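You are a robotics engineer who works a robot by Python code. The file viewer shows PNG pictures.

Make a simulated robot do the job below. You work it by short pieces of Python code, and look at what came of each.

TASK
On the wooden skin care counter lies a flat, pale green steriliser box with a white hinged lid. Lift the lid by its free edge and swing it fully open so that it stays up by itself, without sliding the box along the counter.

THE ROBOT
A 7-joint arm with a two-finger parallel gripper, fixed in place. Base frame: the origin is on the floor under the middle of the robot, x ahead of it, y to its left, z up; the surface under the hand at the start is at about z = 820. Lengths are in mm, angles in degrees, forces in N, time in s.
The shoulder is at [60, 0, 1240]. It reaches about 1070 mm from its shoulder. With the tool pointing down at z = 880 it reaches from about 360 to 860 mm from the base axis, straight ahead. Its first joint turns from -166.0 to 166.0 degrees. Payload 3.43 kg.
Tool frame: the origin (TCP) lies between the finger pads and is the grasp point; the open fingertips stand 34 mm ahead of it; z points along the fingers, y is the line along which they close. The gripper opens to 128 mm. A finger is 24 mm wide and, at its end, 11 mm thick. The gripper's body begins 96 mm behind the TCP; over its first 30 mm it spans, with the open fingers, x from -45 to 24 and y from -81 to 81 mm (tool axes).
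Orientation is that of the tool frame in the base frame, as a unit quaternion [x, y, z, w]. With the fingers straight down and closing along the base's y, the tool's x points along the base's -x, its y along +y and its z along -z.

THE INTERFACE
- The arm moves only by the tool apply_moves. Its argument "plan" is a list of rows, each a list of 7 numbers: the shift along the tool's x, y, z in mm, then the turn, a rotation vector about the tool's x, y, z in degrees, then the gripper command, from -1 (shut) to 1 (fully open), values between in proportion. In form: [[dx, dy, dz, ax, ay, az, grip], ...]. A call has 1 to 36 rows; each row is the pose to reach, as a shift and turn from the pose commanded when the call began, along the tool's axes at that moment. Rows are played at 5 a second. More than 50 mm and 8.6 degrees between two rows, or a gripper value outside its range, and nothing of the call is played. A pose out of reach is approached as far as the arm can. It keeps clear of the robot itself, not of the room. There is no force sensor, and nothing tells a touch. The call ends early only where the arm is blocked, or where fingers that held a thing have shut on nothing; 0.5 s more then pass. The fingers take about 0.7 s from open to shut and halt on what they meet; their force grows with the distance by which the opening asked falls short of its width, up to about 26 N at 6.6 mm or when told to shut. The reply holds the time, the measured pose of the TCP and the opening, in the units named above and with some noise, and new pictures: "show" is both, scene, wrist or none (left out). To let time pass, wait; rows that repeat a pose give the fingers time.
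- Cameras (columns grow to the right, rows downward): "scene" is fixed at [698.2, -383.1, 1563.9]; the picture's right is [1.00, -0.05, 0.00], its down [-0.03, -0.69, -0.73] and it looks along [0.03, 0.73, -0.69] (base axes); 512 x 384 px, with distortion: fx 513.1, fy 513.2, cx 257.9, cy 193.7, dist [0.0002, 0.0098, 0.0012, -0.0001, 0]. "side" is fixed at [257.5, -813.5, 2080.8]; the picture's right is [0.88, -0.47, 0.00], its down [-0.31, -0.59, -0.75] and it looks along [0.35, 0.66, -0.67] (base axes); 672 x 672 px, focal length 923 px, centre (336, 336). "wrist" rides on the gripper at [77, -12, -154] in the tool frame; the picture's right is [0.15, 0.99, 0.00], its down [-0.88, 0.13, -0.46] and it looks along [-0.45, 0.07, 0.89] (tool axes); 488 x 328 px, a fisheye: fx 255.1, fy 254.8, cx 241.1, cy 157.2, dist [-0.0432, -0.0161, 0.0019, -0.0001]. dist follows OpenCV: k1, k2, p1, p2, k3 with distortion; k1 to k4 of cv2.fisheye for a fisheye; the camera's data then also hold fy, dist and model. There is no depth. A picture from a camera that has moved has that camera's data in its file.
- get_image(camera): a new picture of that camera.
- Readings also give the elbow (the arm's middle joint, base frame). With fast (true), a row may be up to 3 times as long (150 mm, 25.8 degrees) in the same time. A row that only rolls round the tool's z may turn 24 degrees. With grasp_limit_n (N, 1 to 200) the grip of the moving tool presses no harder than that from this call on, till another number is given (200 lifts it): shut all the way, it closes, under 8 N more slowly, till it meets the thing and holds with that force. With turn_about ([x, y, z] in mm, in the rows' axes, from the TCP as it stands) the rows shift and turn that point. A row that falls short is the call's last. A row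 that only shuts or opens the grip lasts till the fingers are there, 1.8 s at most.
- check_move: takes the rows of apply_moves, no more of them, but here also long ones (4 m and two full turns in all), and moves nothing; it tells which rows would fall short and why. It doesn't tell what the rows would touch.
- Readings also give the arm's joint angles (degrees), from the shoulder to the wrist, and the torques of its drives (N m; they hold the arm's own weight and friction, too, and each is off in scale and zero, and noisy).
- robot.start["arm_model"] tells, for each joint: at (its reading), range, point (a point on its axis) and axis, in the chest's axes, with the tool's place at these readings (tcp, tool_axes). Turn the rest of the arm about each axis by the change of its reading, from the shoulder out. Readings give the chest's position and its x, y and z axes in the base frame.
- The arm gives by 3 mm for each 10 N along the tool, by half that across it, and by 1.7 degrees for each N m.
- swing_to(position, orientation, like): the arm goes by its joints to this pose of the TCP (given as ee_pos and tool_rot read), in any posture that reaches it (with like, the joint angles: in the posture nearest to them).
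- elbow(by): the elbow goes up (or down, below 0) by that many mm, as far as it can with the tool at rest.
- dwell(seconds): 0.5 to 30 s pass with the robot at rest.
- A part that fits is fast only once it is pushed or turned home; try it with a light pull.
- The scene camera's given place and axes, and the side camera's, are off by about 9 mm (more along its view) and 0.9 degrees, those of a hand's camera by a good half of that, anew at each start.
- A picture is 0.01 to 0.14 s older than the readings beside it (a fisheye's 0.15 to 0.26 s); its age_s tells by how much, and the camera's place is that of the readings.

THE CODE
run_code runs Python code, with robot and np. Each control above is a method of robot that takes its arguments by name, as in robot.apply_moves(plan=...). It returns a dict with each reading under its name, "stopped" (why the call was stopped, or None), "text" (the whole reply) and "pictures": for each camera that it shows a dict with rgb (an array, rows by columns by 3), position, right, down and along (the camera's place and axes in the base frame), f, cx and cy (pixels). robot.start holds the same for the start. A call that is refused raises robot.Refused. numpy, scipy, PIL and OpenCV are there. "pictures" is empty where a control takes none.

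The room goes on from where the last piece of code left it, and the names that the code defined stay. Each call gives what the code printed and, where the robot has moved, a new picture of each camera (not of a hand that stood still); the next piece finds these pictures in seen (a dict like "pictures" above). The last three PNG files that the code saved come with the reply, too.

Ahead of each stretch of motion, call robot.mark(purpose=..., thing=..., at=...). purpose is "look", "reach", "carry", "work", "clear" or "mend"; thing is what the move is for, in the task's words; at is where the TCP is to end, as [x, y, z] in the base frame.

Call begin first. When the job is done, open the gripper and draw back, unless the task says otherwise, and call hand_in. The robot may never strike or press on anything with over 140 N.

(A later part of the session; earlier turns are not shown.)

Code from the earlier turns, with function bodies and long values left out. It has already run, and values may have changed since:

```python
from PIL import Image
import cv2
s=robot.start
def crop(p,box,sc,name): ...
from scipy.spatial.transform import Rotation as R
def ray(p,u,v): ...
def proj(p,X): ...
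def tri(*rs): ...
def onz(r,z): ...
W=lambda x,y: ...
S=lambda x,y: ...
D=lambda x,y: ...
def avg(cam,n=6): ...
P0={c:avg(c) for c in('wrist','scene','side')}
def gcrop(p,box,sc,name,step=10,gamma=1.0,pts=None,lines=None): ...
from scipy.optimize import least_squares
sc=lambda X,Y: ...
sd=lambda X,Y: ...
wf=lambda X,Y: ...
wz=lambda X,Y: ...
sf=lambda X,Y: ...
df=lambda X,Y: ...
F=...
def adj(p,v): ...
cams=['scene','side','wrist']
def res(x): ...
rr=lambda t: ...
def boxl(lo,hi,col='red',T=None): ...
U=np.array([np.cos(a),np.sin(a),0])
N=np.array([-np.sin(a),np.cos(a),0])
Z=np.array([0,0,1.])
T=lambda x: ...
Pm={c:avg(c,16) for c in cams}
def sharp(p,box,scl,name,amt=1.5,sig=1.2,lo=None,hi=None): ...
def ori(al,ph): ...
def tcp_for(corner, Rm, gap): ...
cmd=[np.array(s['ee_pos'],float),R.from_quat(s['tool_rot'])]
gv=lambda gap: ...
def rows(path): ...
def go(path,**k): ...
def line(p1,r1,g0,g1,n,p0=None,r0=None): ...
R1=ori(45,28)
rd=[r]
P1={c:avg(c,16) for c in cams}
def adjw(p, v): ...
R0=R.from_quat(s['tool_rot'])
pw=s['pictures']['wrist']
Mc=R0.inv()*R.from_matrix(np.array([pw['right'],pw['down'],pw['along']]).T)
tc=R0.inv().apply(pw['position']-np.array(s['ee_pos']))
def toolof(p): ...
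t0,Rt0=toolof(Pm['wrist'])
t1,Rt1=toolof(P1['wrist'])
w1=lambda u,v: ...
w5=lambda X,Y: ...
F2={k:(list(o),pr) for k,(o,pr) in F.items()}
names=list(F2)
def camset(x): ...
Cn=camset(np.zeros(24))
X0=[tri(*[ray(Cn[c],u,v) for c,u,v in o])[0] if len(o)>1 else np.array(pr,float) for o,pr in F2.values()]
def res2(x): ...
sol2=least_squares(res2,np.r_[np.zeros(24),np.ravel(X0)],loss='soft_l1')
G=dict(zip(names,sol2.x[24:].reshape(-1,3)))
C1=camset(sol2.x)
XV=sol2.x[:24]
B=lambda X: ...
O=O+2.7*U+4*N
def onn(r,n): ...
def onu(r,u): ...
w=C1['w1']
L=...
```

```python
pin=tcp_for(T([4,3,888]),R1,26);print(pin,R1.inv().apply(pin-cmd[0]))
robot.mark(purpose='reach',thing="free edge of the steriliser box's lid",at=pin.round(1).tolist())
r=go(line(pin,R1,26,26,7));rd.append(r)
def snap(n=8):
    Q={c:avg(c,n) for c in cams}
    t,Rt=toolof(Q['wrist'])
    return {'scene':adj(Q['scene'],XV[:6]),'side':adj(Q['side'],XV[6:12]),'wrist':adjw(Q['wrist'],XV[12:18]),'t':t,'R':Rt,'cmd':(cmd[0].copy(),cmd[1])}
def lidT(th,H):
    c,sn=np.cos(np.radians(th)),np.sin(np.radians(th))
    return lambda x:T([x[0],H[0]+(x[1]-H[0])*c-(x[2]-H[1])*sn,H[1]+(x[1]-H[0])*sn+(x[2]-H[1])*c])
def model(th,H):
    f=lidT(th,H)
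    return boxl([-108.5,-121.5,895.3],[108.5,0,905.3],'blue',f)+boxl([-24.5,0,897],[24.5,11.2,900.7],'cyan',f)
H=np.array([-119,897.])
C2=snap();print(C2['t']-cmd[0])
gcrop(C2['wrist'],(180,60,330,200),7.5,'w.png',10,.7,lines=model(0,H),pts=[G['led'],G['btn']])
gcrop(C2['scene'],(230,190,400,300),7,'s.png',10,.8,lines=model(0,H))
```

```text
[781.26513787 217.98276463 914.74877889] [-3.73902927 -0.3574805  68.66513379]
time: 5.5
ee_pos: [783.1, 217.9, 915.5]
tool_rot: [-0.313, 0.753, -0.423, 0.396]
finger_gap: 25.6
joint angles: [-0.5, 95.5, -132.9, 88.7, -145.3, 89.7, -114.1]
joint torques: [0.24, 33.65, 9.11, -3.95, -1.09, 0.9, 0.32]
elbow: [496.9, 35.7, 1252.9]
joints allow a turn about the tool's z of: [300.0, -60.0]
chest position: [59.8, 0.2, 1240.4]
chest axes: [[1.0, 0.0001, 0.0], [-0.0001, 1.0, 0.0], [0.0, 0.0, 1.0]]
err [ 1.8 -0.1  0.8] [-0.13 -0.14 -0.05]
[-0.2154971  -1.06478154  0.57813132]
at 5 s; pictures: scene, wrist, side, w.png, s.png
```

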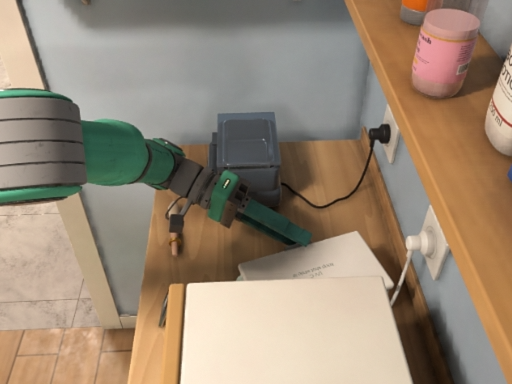

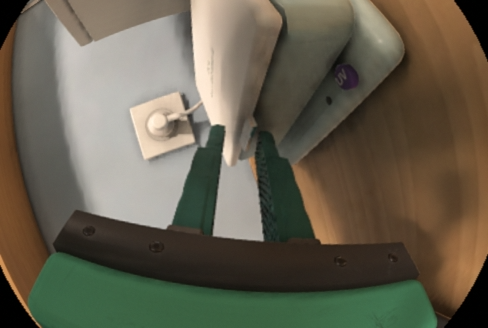

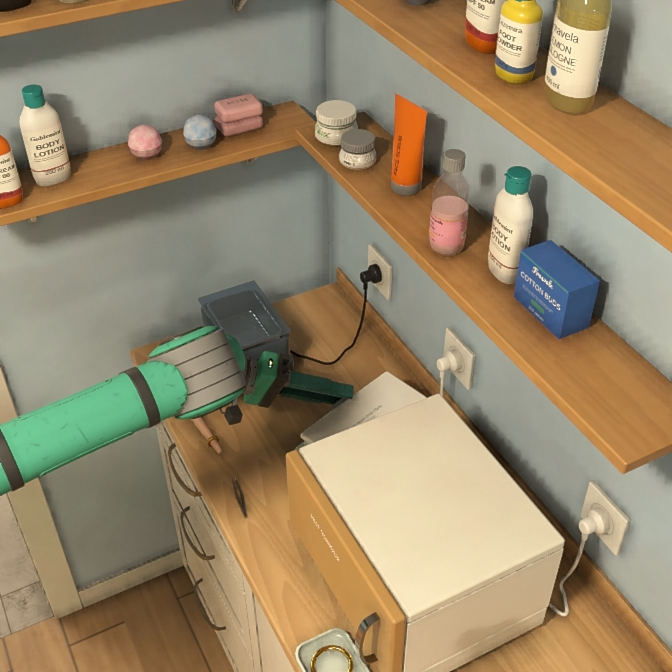

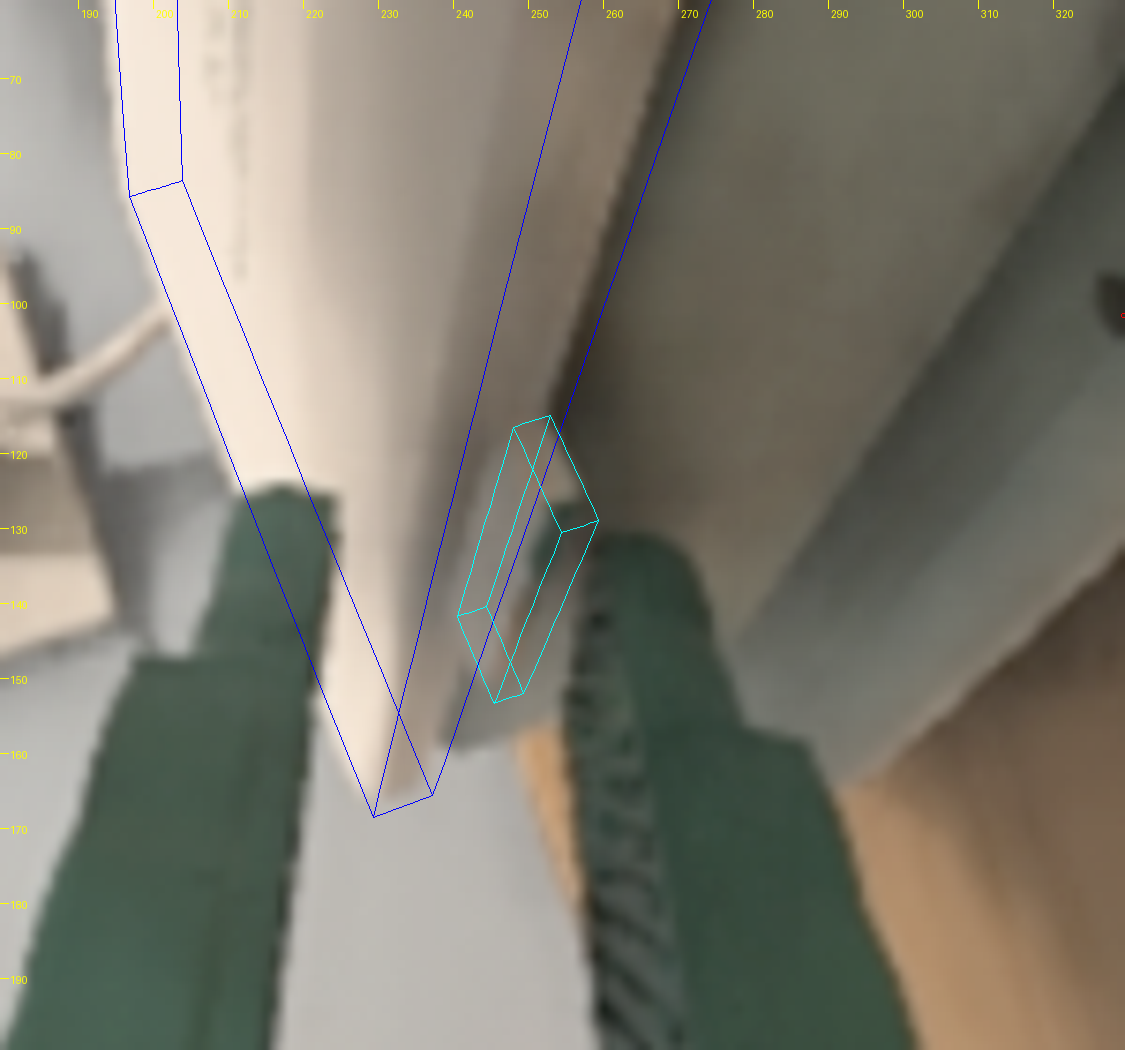

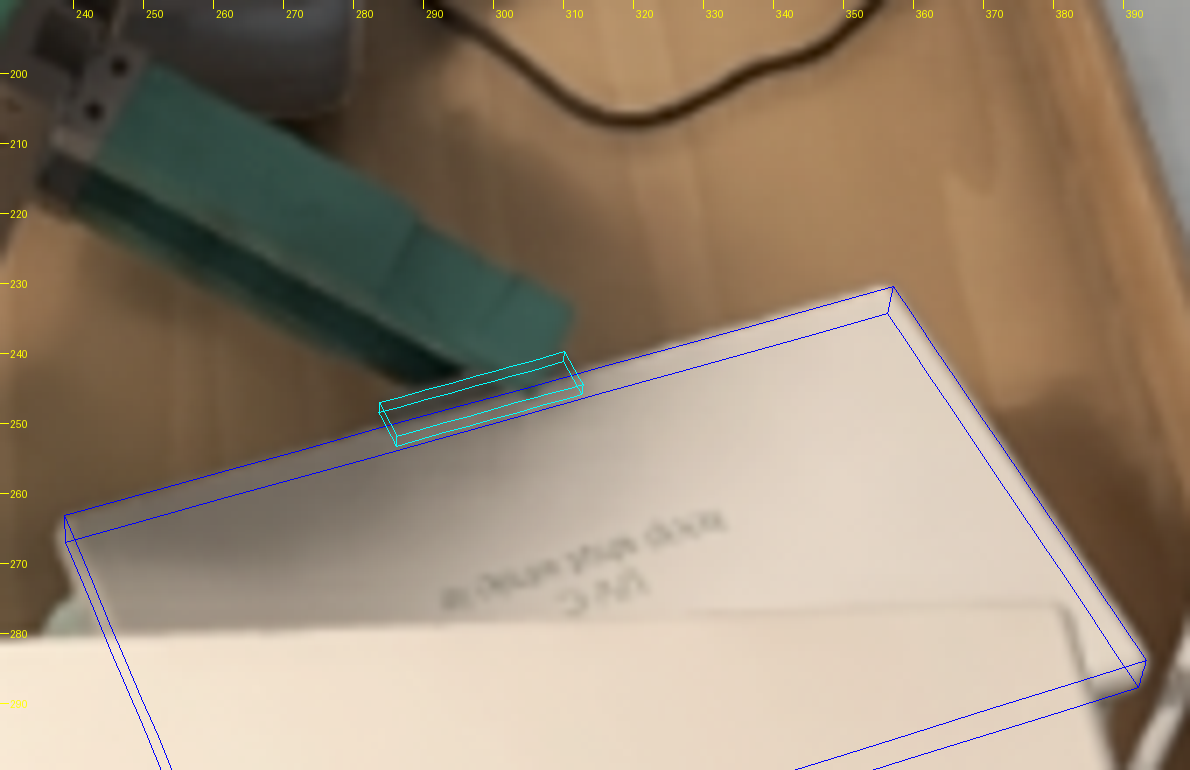

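```python
def pose_at(th,ph,ov,gap,H,u=4,al=45):
    f=lidT(th,H);Rm=ori(al,ph);p=np.radians(ph)
    rv=N*np.cos(p)+Z*np.sin(p);tv=-N*np.sin(p)+Z*np.cos(p)
    E=f([u,11.2,897]);c=E-ov*rv
    # keep the pad tangent to the underside of tab and lid
    pts=[f([u,n,897 if n>0 else 895.3]) for n in np.r_[11.2,np.linspace(0.01,11,12),np.linspace(-30,0,61)]]
    low=min((q-c)@tv for q in pts if (q-c)@rv>=0)
    return tcp_for(c+low*tv,Rm,gap),Rm,gap
phi=lambda th:28+.6*max(th,0)
path=[]
n=13
for i in range(1,n+1):
    t=i/n;th=-2+42*t*t*(3-2*t)
    path.append(pose_at(th,phi(th),np.interp(th,[6,30],[9.4,15]),26,H))
print([B(p+r_.apply([12,13,34])).tolist() for p,r_,g in path])
robot.mark(purpose='work',thing="lid of the steriliser box",at=path[-1][0].round(1).tolist())
r=go(path);rd.append(r)
C3=snap();print(C3['t']-cmd[0])
gcrop(C3['wrist'],(150,0,450,220),4,'w.png',10,.7,lines=model(40,H),pts=[G['led'],G['btn']])
gcrop(C3['scene'],(225,170,405,300),7,'s.png',10,.8,lines=model(40,H))
gcrop(C3['side'],(280,320,450,470),7,'d.png',10,.8,lines=model(40,H))
```

```text
[[4.0, 2.9, 889.6], [4.0, 2.9, 894.1], [4.0, 2.8, 900.6], [4.0, 1.9, 908.7], [4.0, -0.4, 917.6], [4.0, -3.6, 926.9], [4.0, -7.6, 936.0], [4.0, -12.3, 944.6], [4.0, -17.2, 952.3], [4.0, -21.4, 959.2], [4.0, -25.0, 964.4], [4.0, -27.6, 967.7], [4.0, -28.5, 968.9]]
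time: 8.4
ee_pos: [795.5, 177.0, 1002.3]
tool_rot: [-0.254, 0.845, -0.244, 0.403]
finger_gap: 25.7
joint angles: [16.8, 104.8, -119.0, 100.3, -138.5, 74.6, -111.3]
joint torques: [0.41, 30.77, 11.28, -4.27, -1.29, 0.55, 0.33]
elbow: [480.8, -90.7, 1331.5]
joints allow a turn about the tool's z of: [310.0, -70.0]
chest position: [59.8, 0.1, 1240.4]
chest axes: [[1.0, 0.0001, 0.0], [-0.0001, 1.0, 0.0], [0.0, 0.0, 1.0]]
err [ 1.1  1.4 -0.2] [-0.07 -0.04 -0.  ]
[ 0.12693628 -0.10064405  0.29258945]
at 8 s; pictures: scene, wrist, side, w.png, s.png, d.png
```

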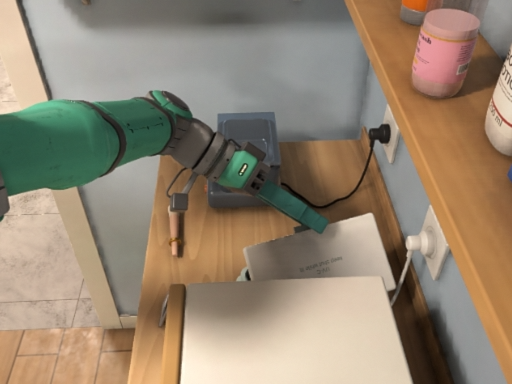

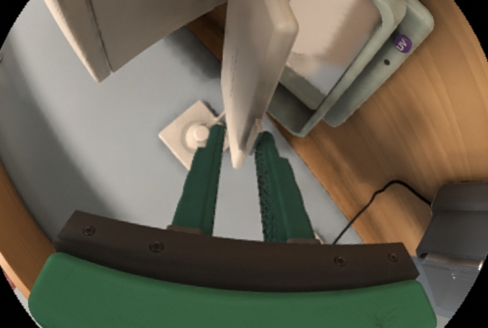

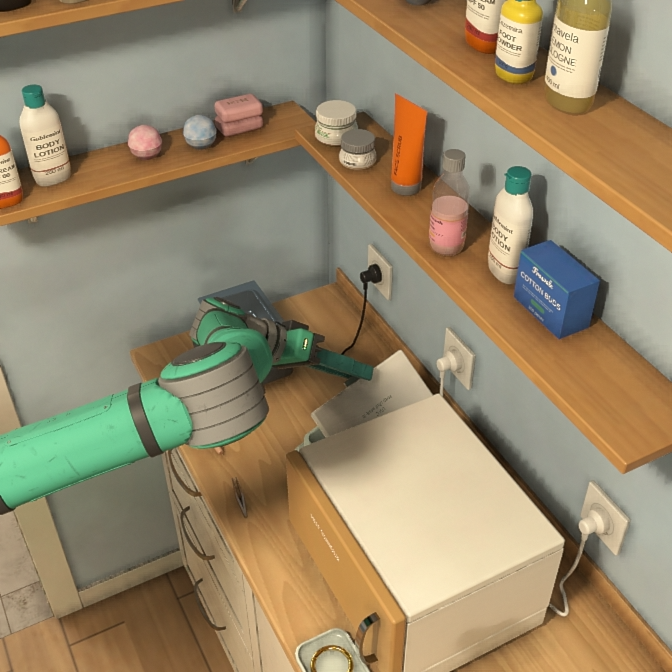

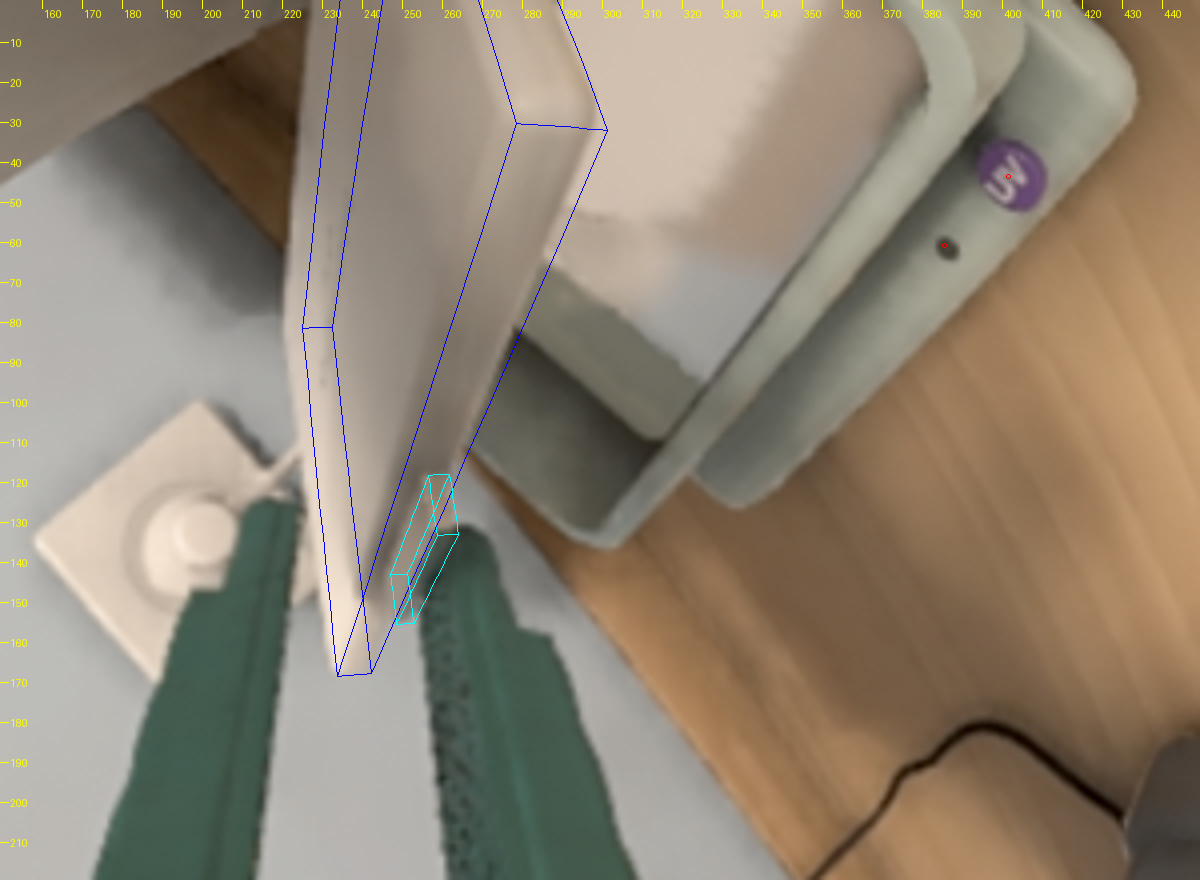

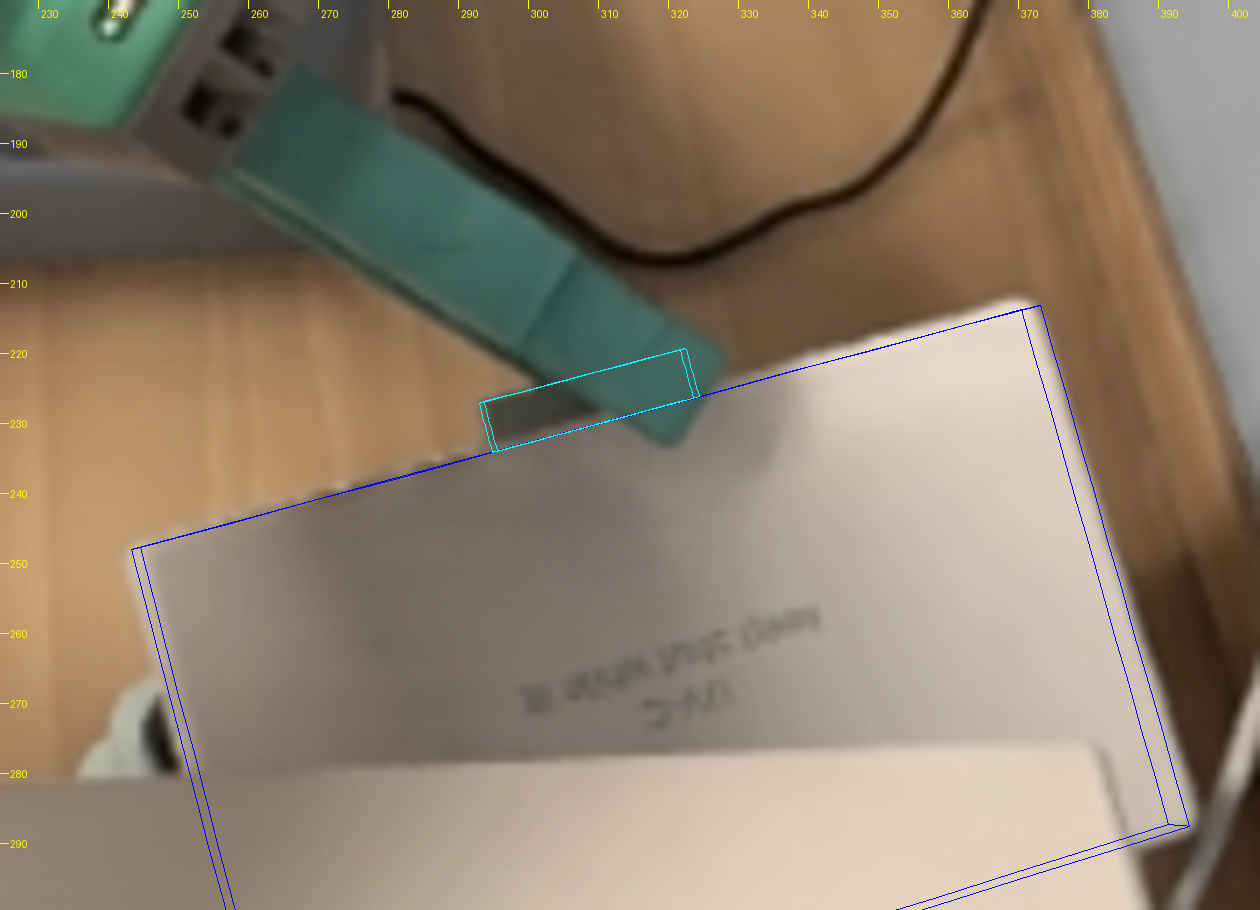

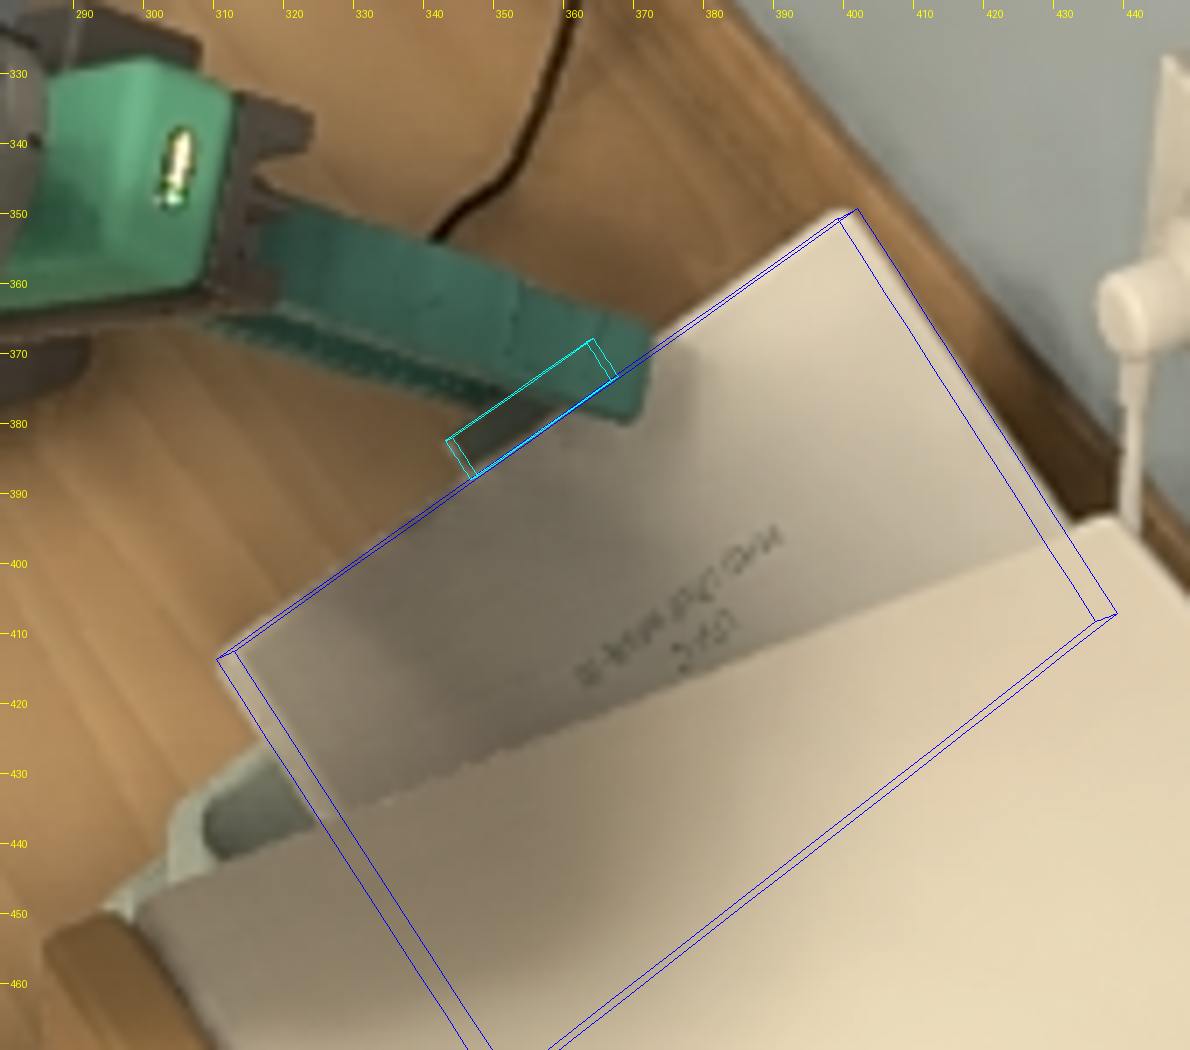

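```python
cab=boxl([631,-288,825],[880,31,1033],'yellow')
gcrop(C3['wrist'],(20,0,260,110),5,'w.png',10,.7,lines=cab)
gcrop(C2['wrist'],(20,0,260,110),5,'w2.png',10,.7,lines=cab)
# points on the lid: text ends and corners, shut and lifted
obs=[('wrist',[108.5,-121.5,905.3],(220.3,78)),('wrist',[108.5,0,905.3],(232,168.5)),('wrist',[-108.5,0,905.3],(276,28)),('wrist',[-108.5,0,895.3],(299.5,29)),
('scene',[108.5,-121.5,905.3],(395.8,287.5)),('scene',[108.5,0,905.3],(373,212)),('scene',[-108.5,0,905.3],(242.7,247.5)),('scene',[-24.5,11.2,900.7],(293,226.5)),
('side',[108.5,0,905.3],(401.5,349)),('side',[-108.5,0,905.3],(310,413.5)),('side',[-24.5,11.2,900.7],(343.3,382.7))]
def rf(x):return np.ravel([proj(C3[c],lidT(x[0],x[1:])(X))[0]-q for c,X,q in obs])
f=least_squares(rf,[40,-119,897]);print(f.x,f.fun.round(1))
for th in(85,90,92,95,100,105):print(th,lidT(th,f.x[1:])([-108.5,0,905.3]).round(1))
print(C3['wrist']['position'])
```

```text
[  37.47798588 -127.06555286  892.08327533] [ 0.4  3.3  1.2 -0.5  0.6  1.  -0.4  1.   0.6  0.6  0.5  1.5  2.1  0.7
  0.8  1.1  1.   0.6  3.5 -0.7  1.3 -0.2]
85 [ 734.4   41.5 1019.8]
90 [ 737.7   30.8 1019.1]
92 [ 739.    26.6 1018.6]
95 [ 741.    20.3 1017.5]
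100 [ 744.2   10.  1014.9]
105 [ 7.4730e+02 -1.0000e-01  1.0114e+03]
[ 628.01202278  147.0202383  1050.94623051]
at 8 s; pictures: w.png, w2.png
```

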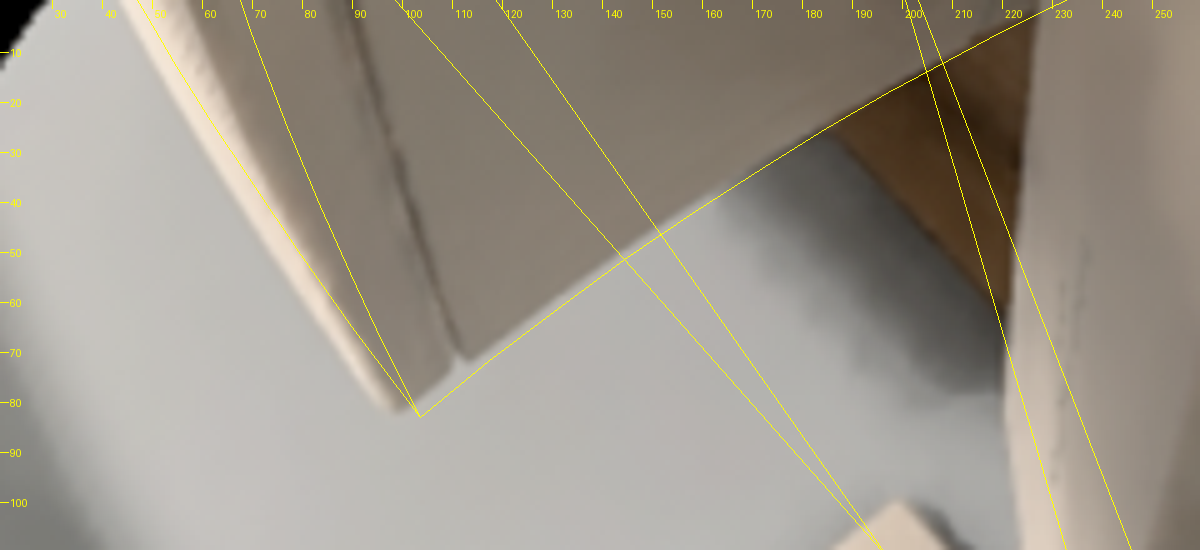

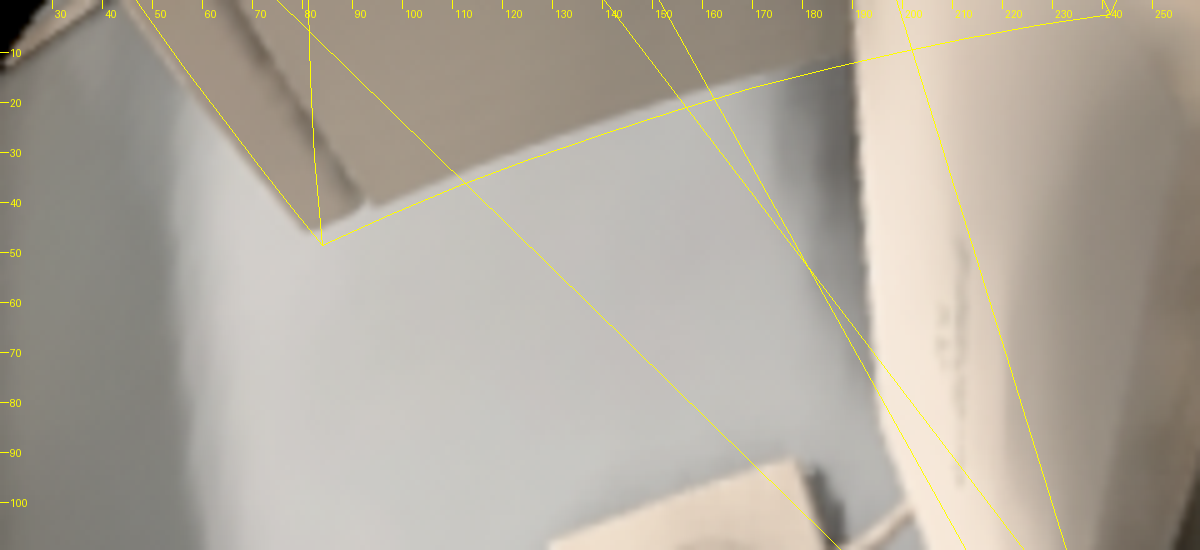

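```python
print(tri(ray(C3['wrist'],98.5,82.5),ray(C2['wrist'],81,46.5),ray(C3['scene'],381,275.5),ray(C3['side'],438.5,393)))
Hold=H.copy();H=np.array([-123,895.])
path=[];n=13
for i in range(1,n+1):
    t=i/n;e=t*t*(3-2*t);th=39+41*e
    gap=26 if i<5 else 22.8 if i<7 else 19.6 if i<9 else 16.4
    path.append(pose_at(th,52+(78-52)*e,16.5+1.5*e,gap,H))
print(B(cmd[0]+cmd[1].apply([12,13,34])),[B(p+r_.apply([12,g/2,34])).tolist() for p,r_,g in path])
p,r_,g=path[-1];print('cam',p+r_.apply([77,-12,-154]),'rear tip',p+r_.apply([12,-g/2-11,34]))
assert np.linalg.norm(path[0][0]-cmd[0])<6
robot.mark(purpose='work',thing="lid of the steriliser box",at=path[-1][0].round(1).tolist())
r=go(path);rd.append(r)
C4=snap();print(C4['t']-cmd[0])
cab=boxl([631,-288,825],[879,27,1037],'yellow')
gcrop(C4['wrist'],(150,0,470,220),4,'w.png',10,.7,lines=model(80,H)+cab,pts=[G['led'],G['btn']])
gcrop(C4['scene'],(225,190,415,320),6.5,'s.png',10,.8,lines=model(80,H))
gcrop(C4['side'],(280,320,460,470),7,'d.png',10,.8,lines=model(80,H))
```

```text
(array([ 878.2,   28. , 1037.4]), [0.7, 1.5, 1.3, 1.1])
[  4.  -28.5 968.9] [[4.0, -31.1, 969.1], [4.0, -33.8, 972.2], [4.0, -38.2, 976.8], [4.0, -44.1, 982.2], [4.0, -51.2, 987.9], [4.0, -59.1, 993.3], [4.0, -67.7, 998.1], [4.0, -76.4, 1002.1], [4.0, -84.7, 1005.1], [4.0, -92.1, 1007.2], [4.0, -97.9, 1008.5], [4.0, -101.8, 1009.2], [4.0, -103.1, 1009.4]]
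cam [ 663.79889534   45.08011054 1098.69353073] rear tip [ 842.12614148   73.97974998 1015.11695433]
time: 11.3
ee_pos: [821.5, 94.6, 1042.8]
tool_rot: [-0.176, 0.902, -0.04, 0.392]
finger_gap: 16.9
joint angles: [36.2, 105.4, -108.4, 101.0, -127.1, 50.9, -115.9]
joint torques: [0.6, 29.54, 11.93, -4.19, -1.06, -0.21, 0.33]
elbow: [424.9, -219.4, 1341.0]
joints allow a turn about the tool's z of: [340.0, -60.0]
chest position: [59.8, 0.1, 1240.4]
chest axes: [[1.0, 0.0001, 0.0], [-0.0001, 1.0, 0.0], [0.0, 0.0, 1.0]]
err [ 1.8  0.8 -0.1] [-0.08 -0.19 -0.15]
[ 0.23741795 -1.36510187 -0.38509759]
at 11 s; pictures: scene, wrist, side, w.png, s.png, d.png
```

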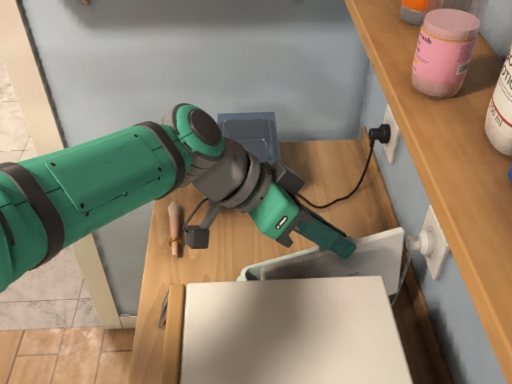

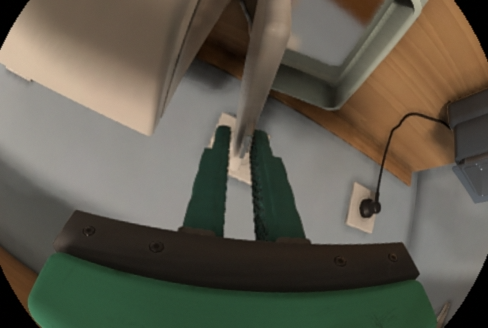

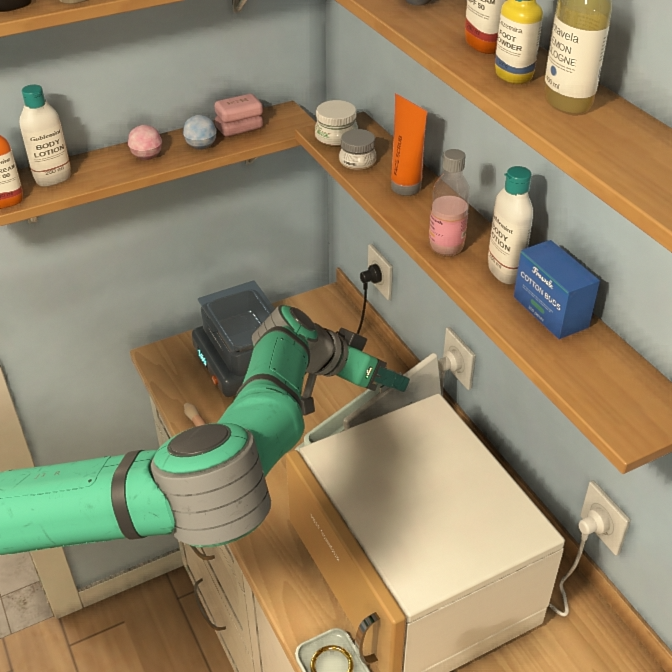

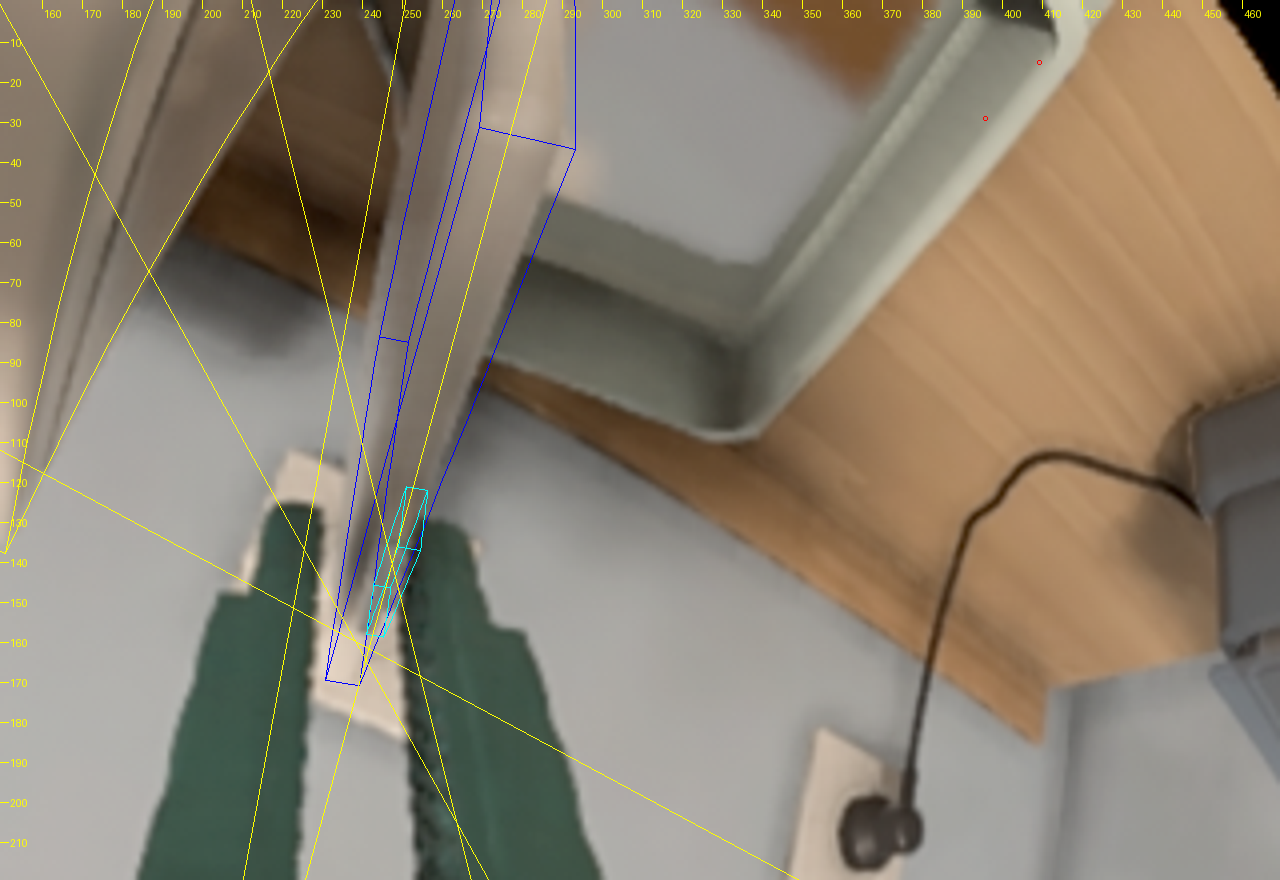

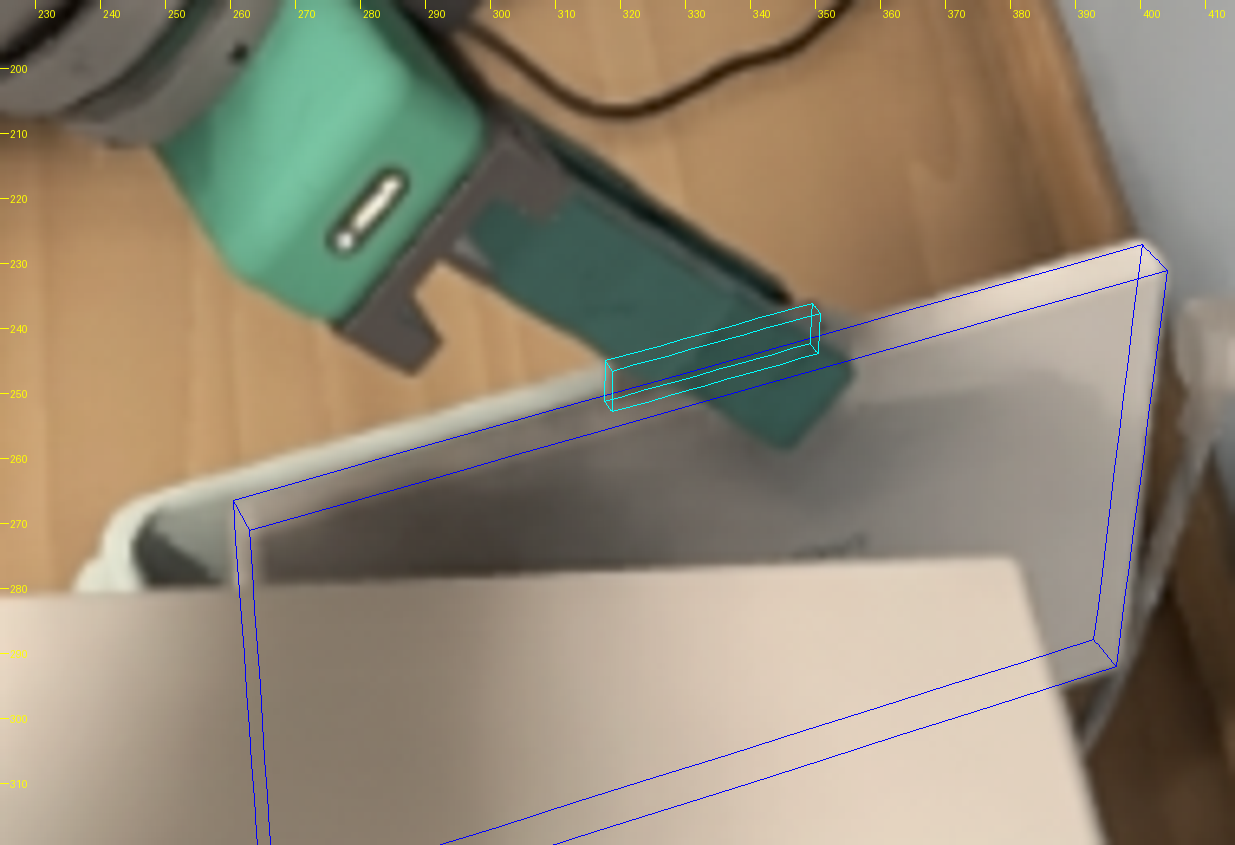

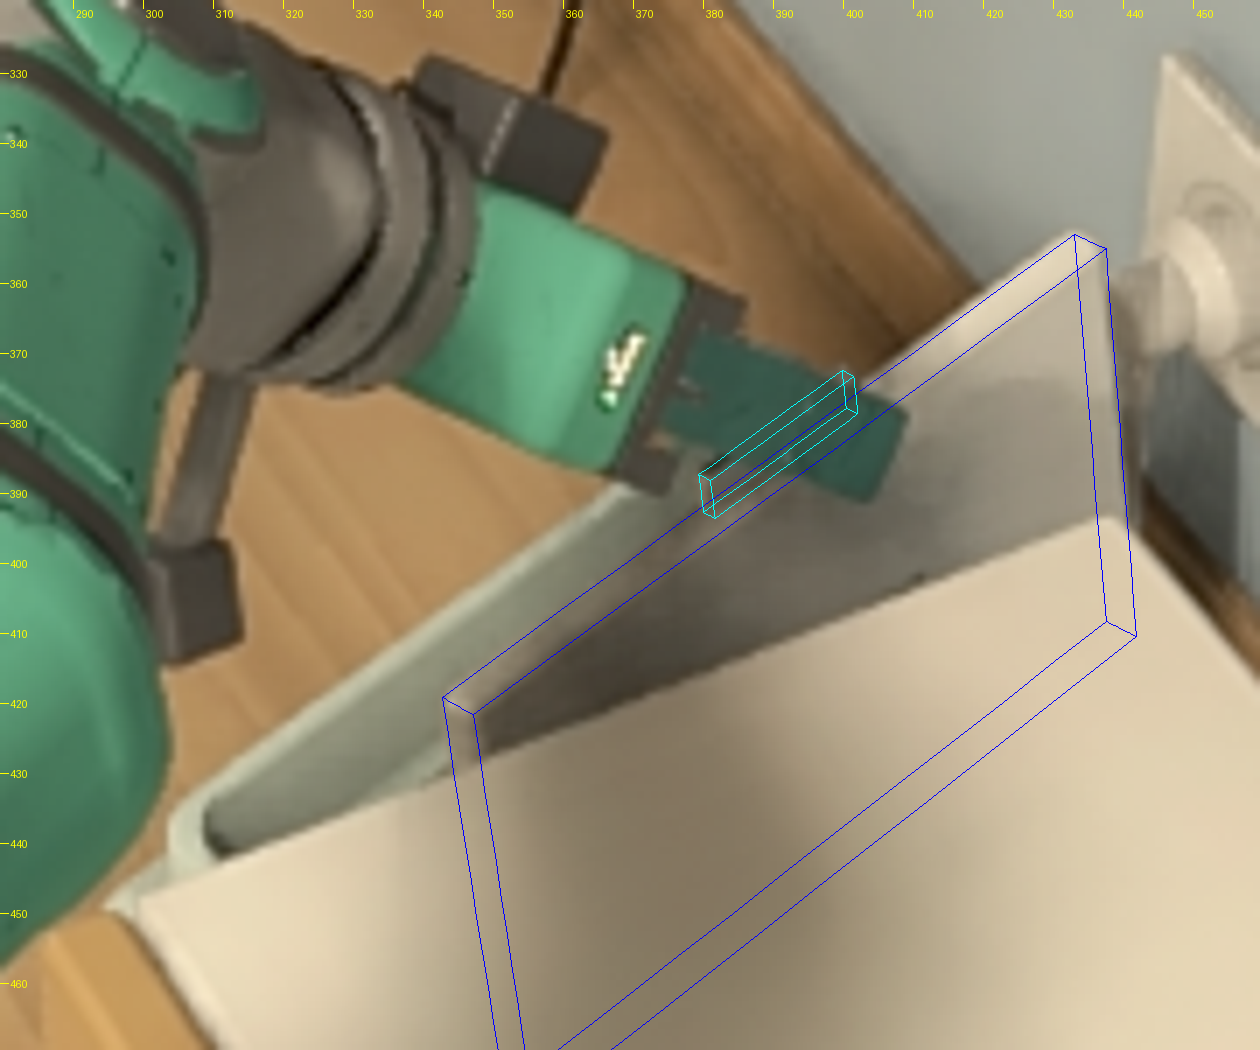

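```python
path=[];n=7
for i in range(1,n+1):
    t=i/n;e=t*t*(3-2*t)
    path.append(pose_at(80+12*e,78,18,16.4,H))
print([B(p+r_.apply([12,g/2,34])).tolist() for p,r_,g in path])
p,r_,g=path[-1];print('cam',p+r_.apply([77,-12,-154]),'rear tip',p+r_.apply([12,-g/2-11,34]),'body',p+r_.apply([24,-81,-96]))
robot.mark(purpose='work',thing="lid of the steriliser box",at=path[-1][0].round(1).tolist())
r=go(path);rd.append(r)
C5=snap();print(C5['t']-cmd[0])
gcrop(C5['wrist'],(150,0,350,190),5.5,'w.png',10,.7)
gcrop(C5['scene'],(225,200,415,320),6.5,'s.png',10,.8,lines=model(92,H))
gcrop(C5['side'],(280,330,460,470),7,'d.png',10,.8,lines=model(92,H))
```

```text
[[4.0, -104.5, 1009.6], [4.0, -107.9, 1010.0], [4.0, -112.7, 1010.4], [4.0, -117.9, 1010.6], [4.0, -122.5, 1010.5], [4.0, -126.0, 1010.3], [4.0, -127.4, 1010.2]]
cam [ 670.96797825   21.92054564 1099.43161911] rear tip [ 849.29522439   50.82018508 1015.85504271] body [ 766.1220319   -20.04569709 1110.31925177]
time: 12.8
ee_pos: [826.9, 71.1, 1043.7]
tool_rot: [-0.176, 0.902, -0.04, 0.392]
finger_gap: 16.9
joint angles: [38.0, 105.6, -108.7, 100.1, -126.3, 48.7, -118.1]
joint torques: [0.18, 30.12, 12.29, -4.28, -0.89, -0.21, 0.33]
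elbow: [417.7, -230.4, 1345.7]
joints allow a turn about the tool's z of: [350.0, -60.0]
chest position: [59.8, 0.1, 1240.4]
chest axes: [[1.0, 0.0001, 0.0], [-0.0001, 1.0, 0.0], [0.0, 0.0, 1.0]]
err [0.  0.5 0. ] [-0.08 -0.19 -0.15]
[-0.696327   -1.24969341  0.14036394]
at 13 s; pictures: scene, wrist, side, w.png, s.png, d.png
```

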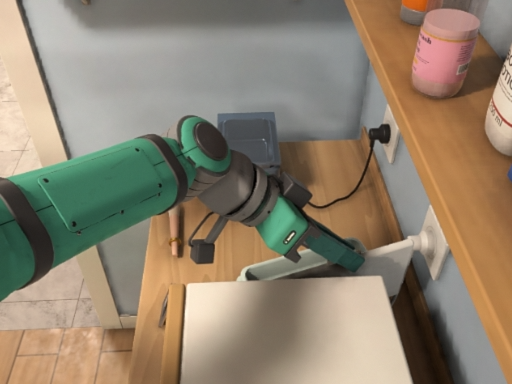

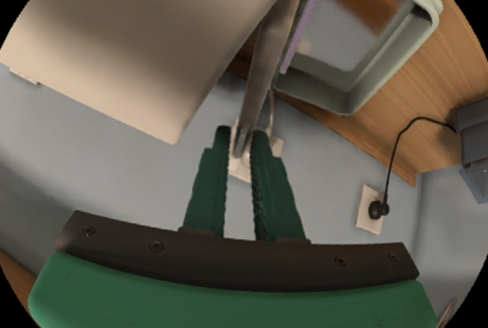

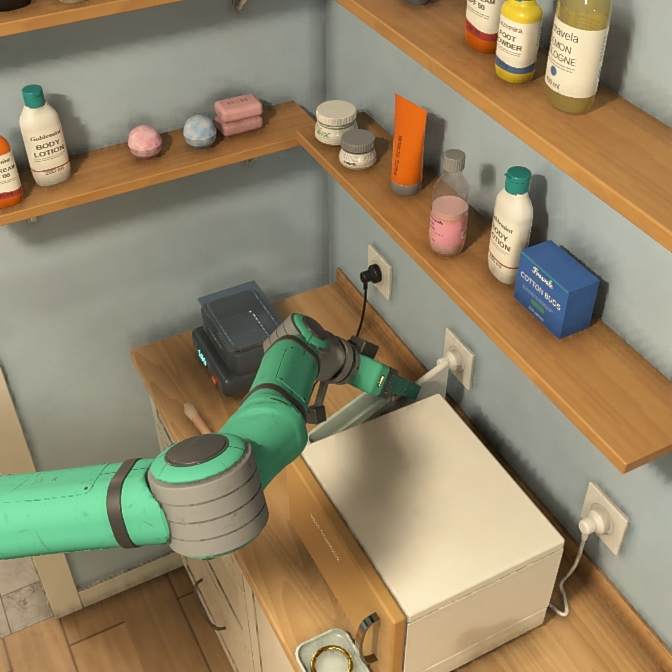

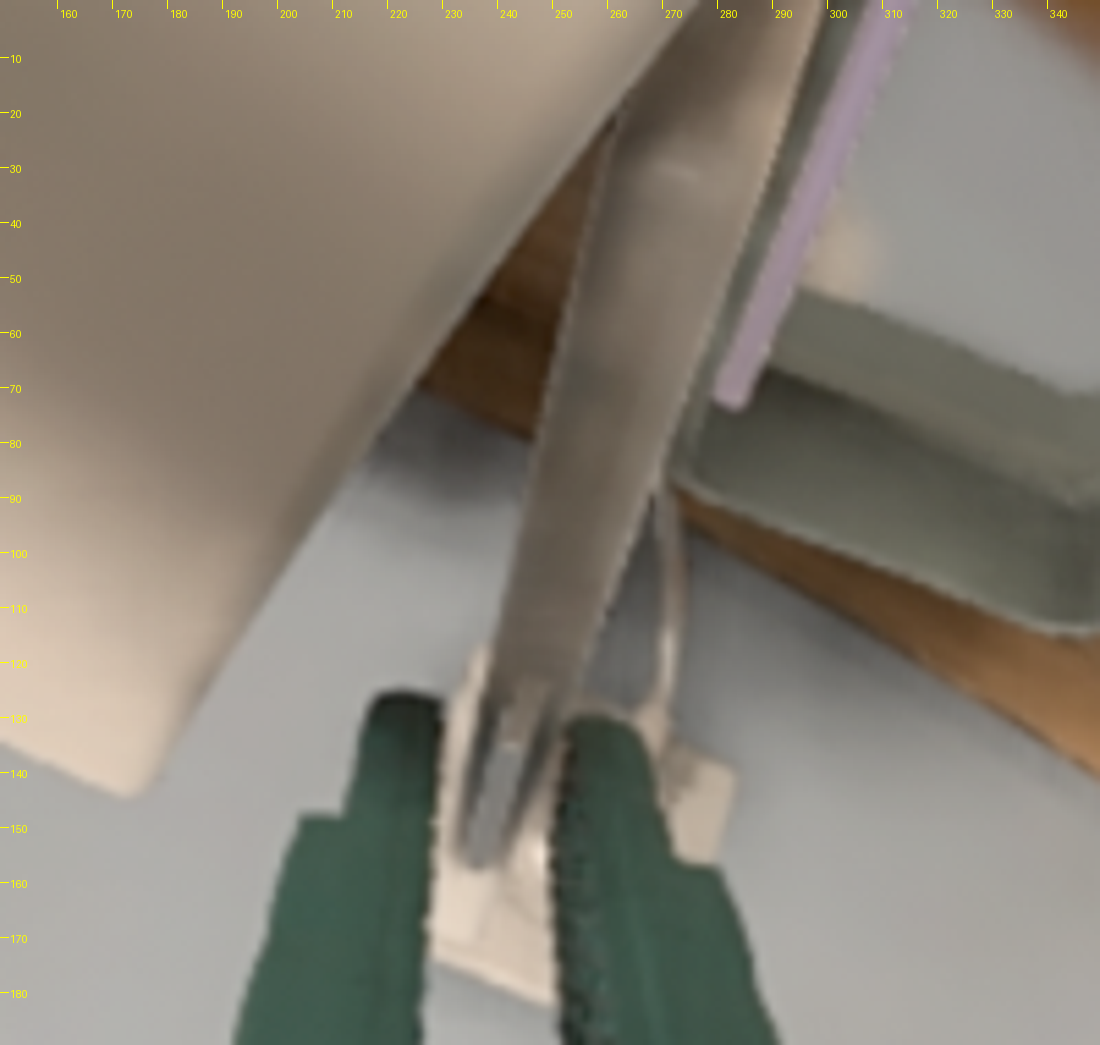

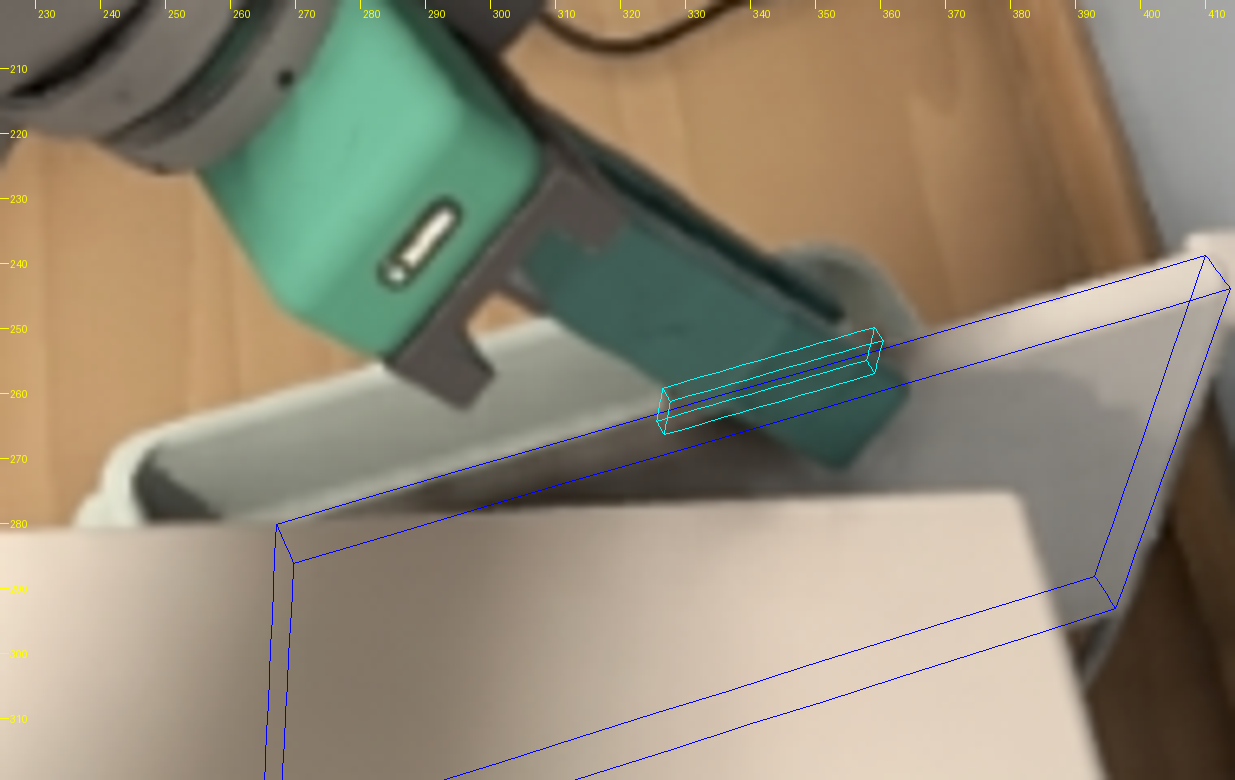

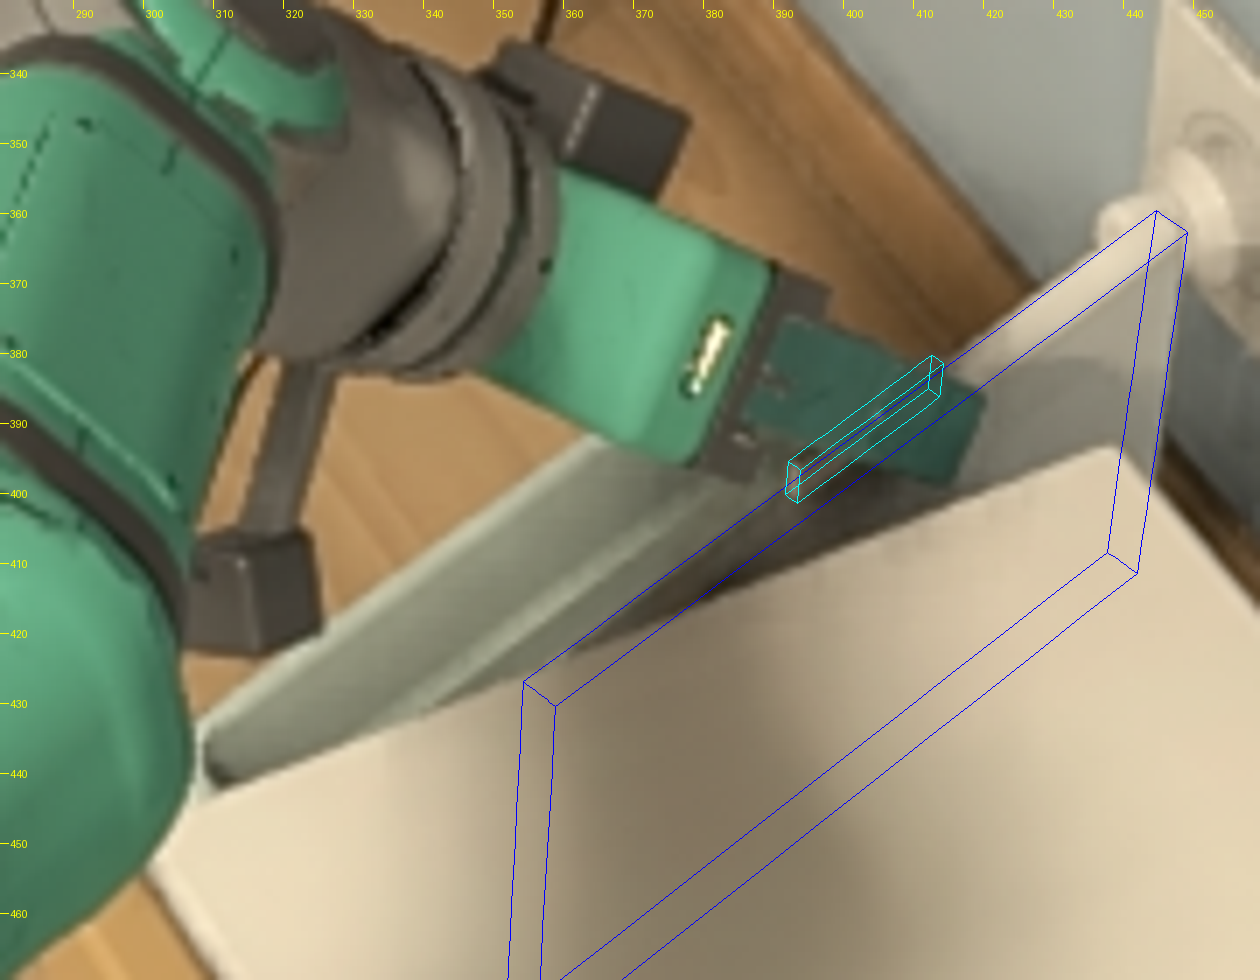

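```python
w=C5['wrist']
print('lid corner',onz(ray(w,261,30),1016),'cab edge',[onz(ray(w,*q),1034) for q in[(276.5,0),(255,28),(225,69),(179,139)]])
def strip(Cs,cam,box,scl,name):
    ims=[]
    for C in Cs:
        a=C[cam]['flt'][box[1]:box[3],box[0]:box[2]].astype(np.float32)
        a=cv2.resize(a,None,fx=scl,fy=scl,interpolation=cv2.INTER_CUBIC);a=np.clip(a,0,255).astype(np.uint8)
        a[::scl*5,:]=(255,0,0);a[:,::scl*5]=(255,0,0);ims.append(a)
    Image.fromarray(np.hstack(ims)).save(name)
strip([C1,C3,C4,C5],'scene',(230,260,255,285),14,'s.png')
gcrop(w,(200,0,330,180),6,'w.png',10,.7,lines=model(92.5,H))
```

```text
lid corner [ 740.    32.4 1016. ] cab edge [array([ 709.4,   27.3, 1034. ]), array([ 724.2,   27.4, 1034. ]), array([ 753.2,   27.3, 1034. ]), array([ 868.4,   26.9, 1034. ])]
at 13 s; pictures: s.png, w.png
```

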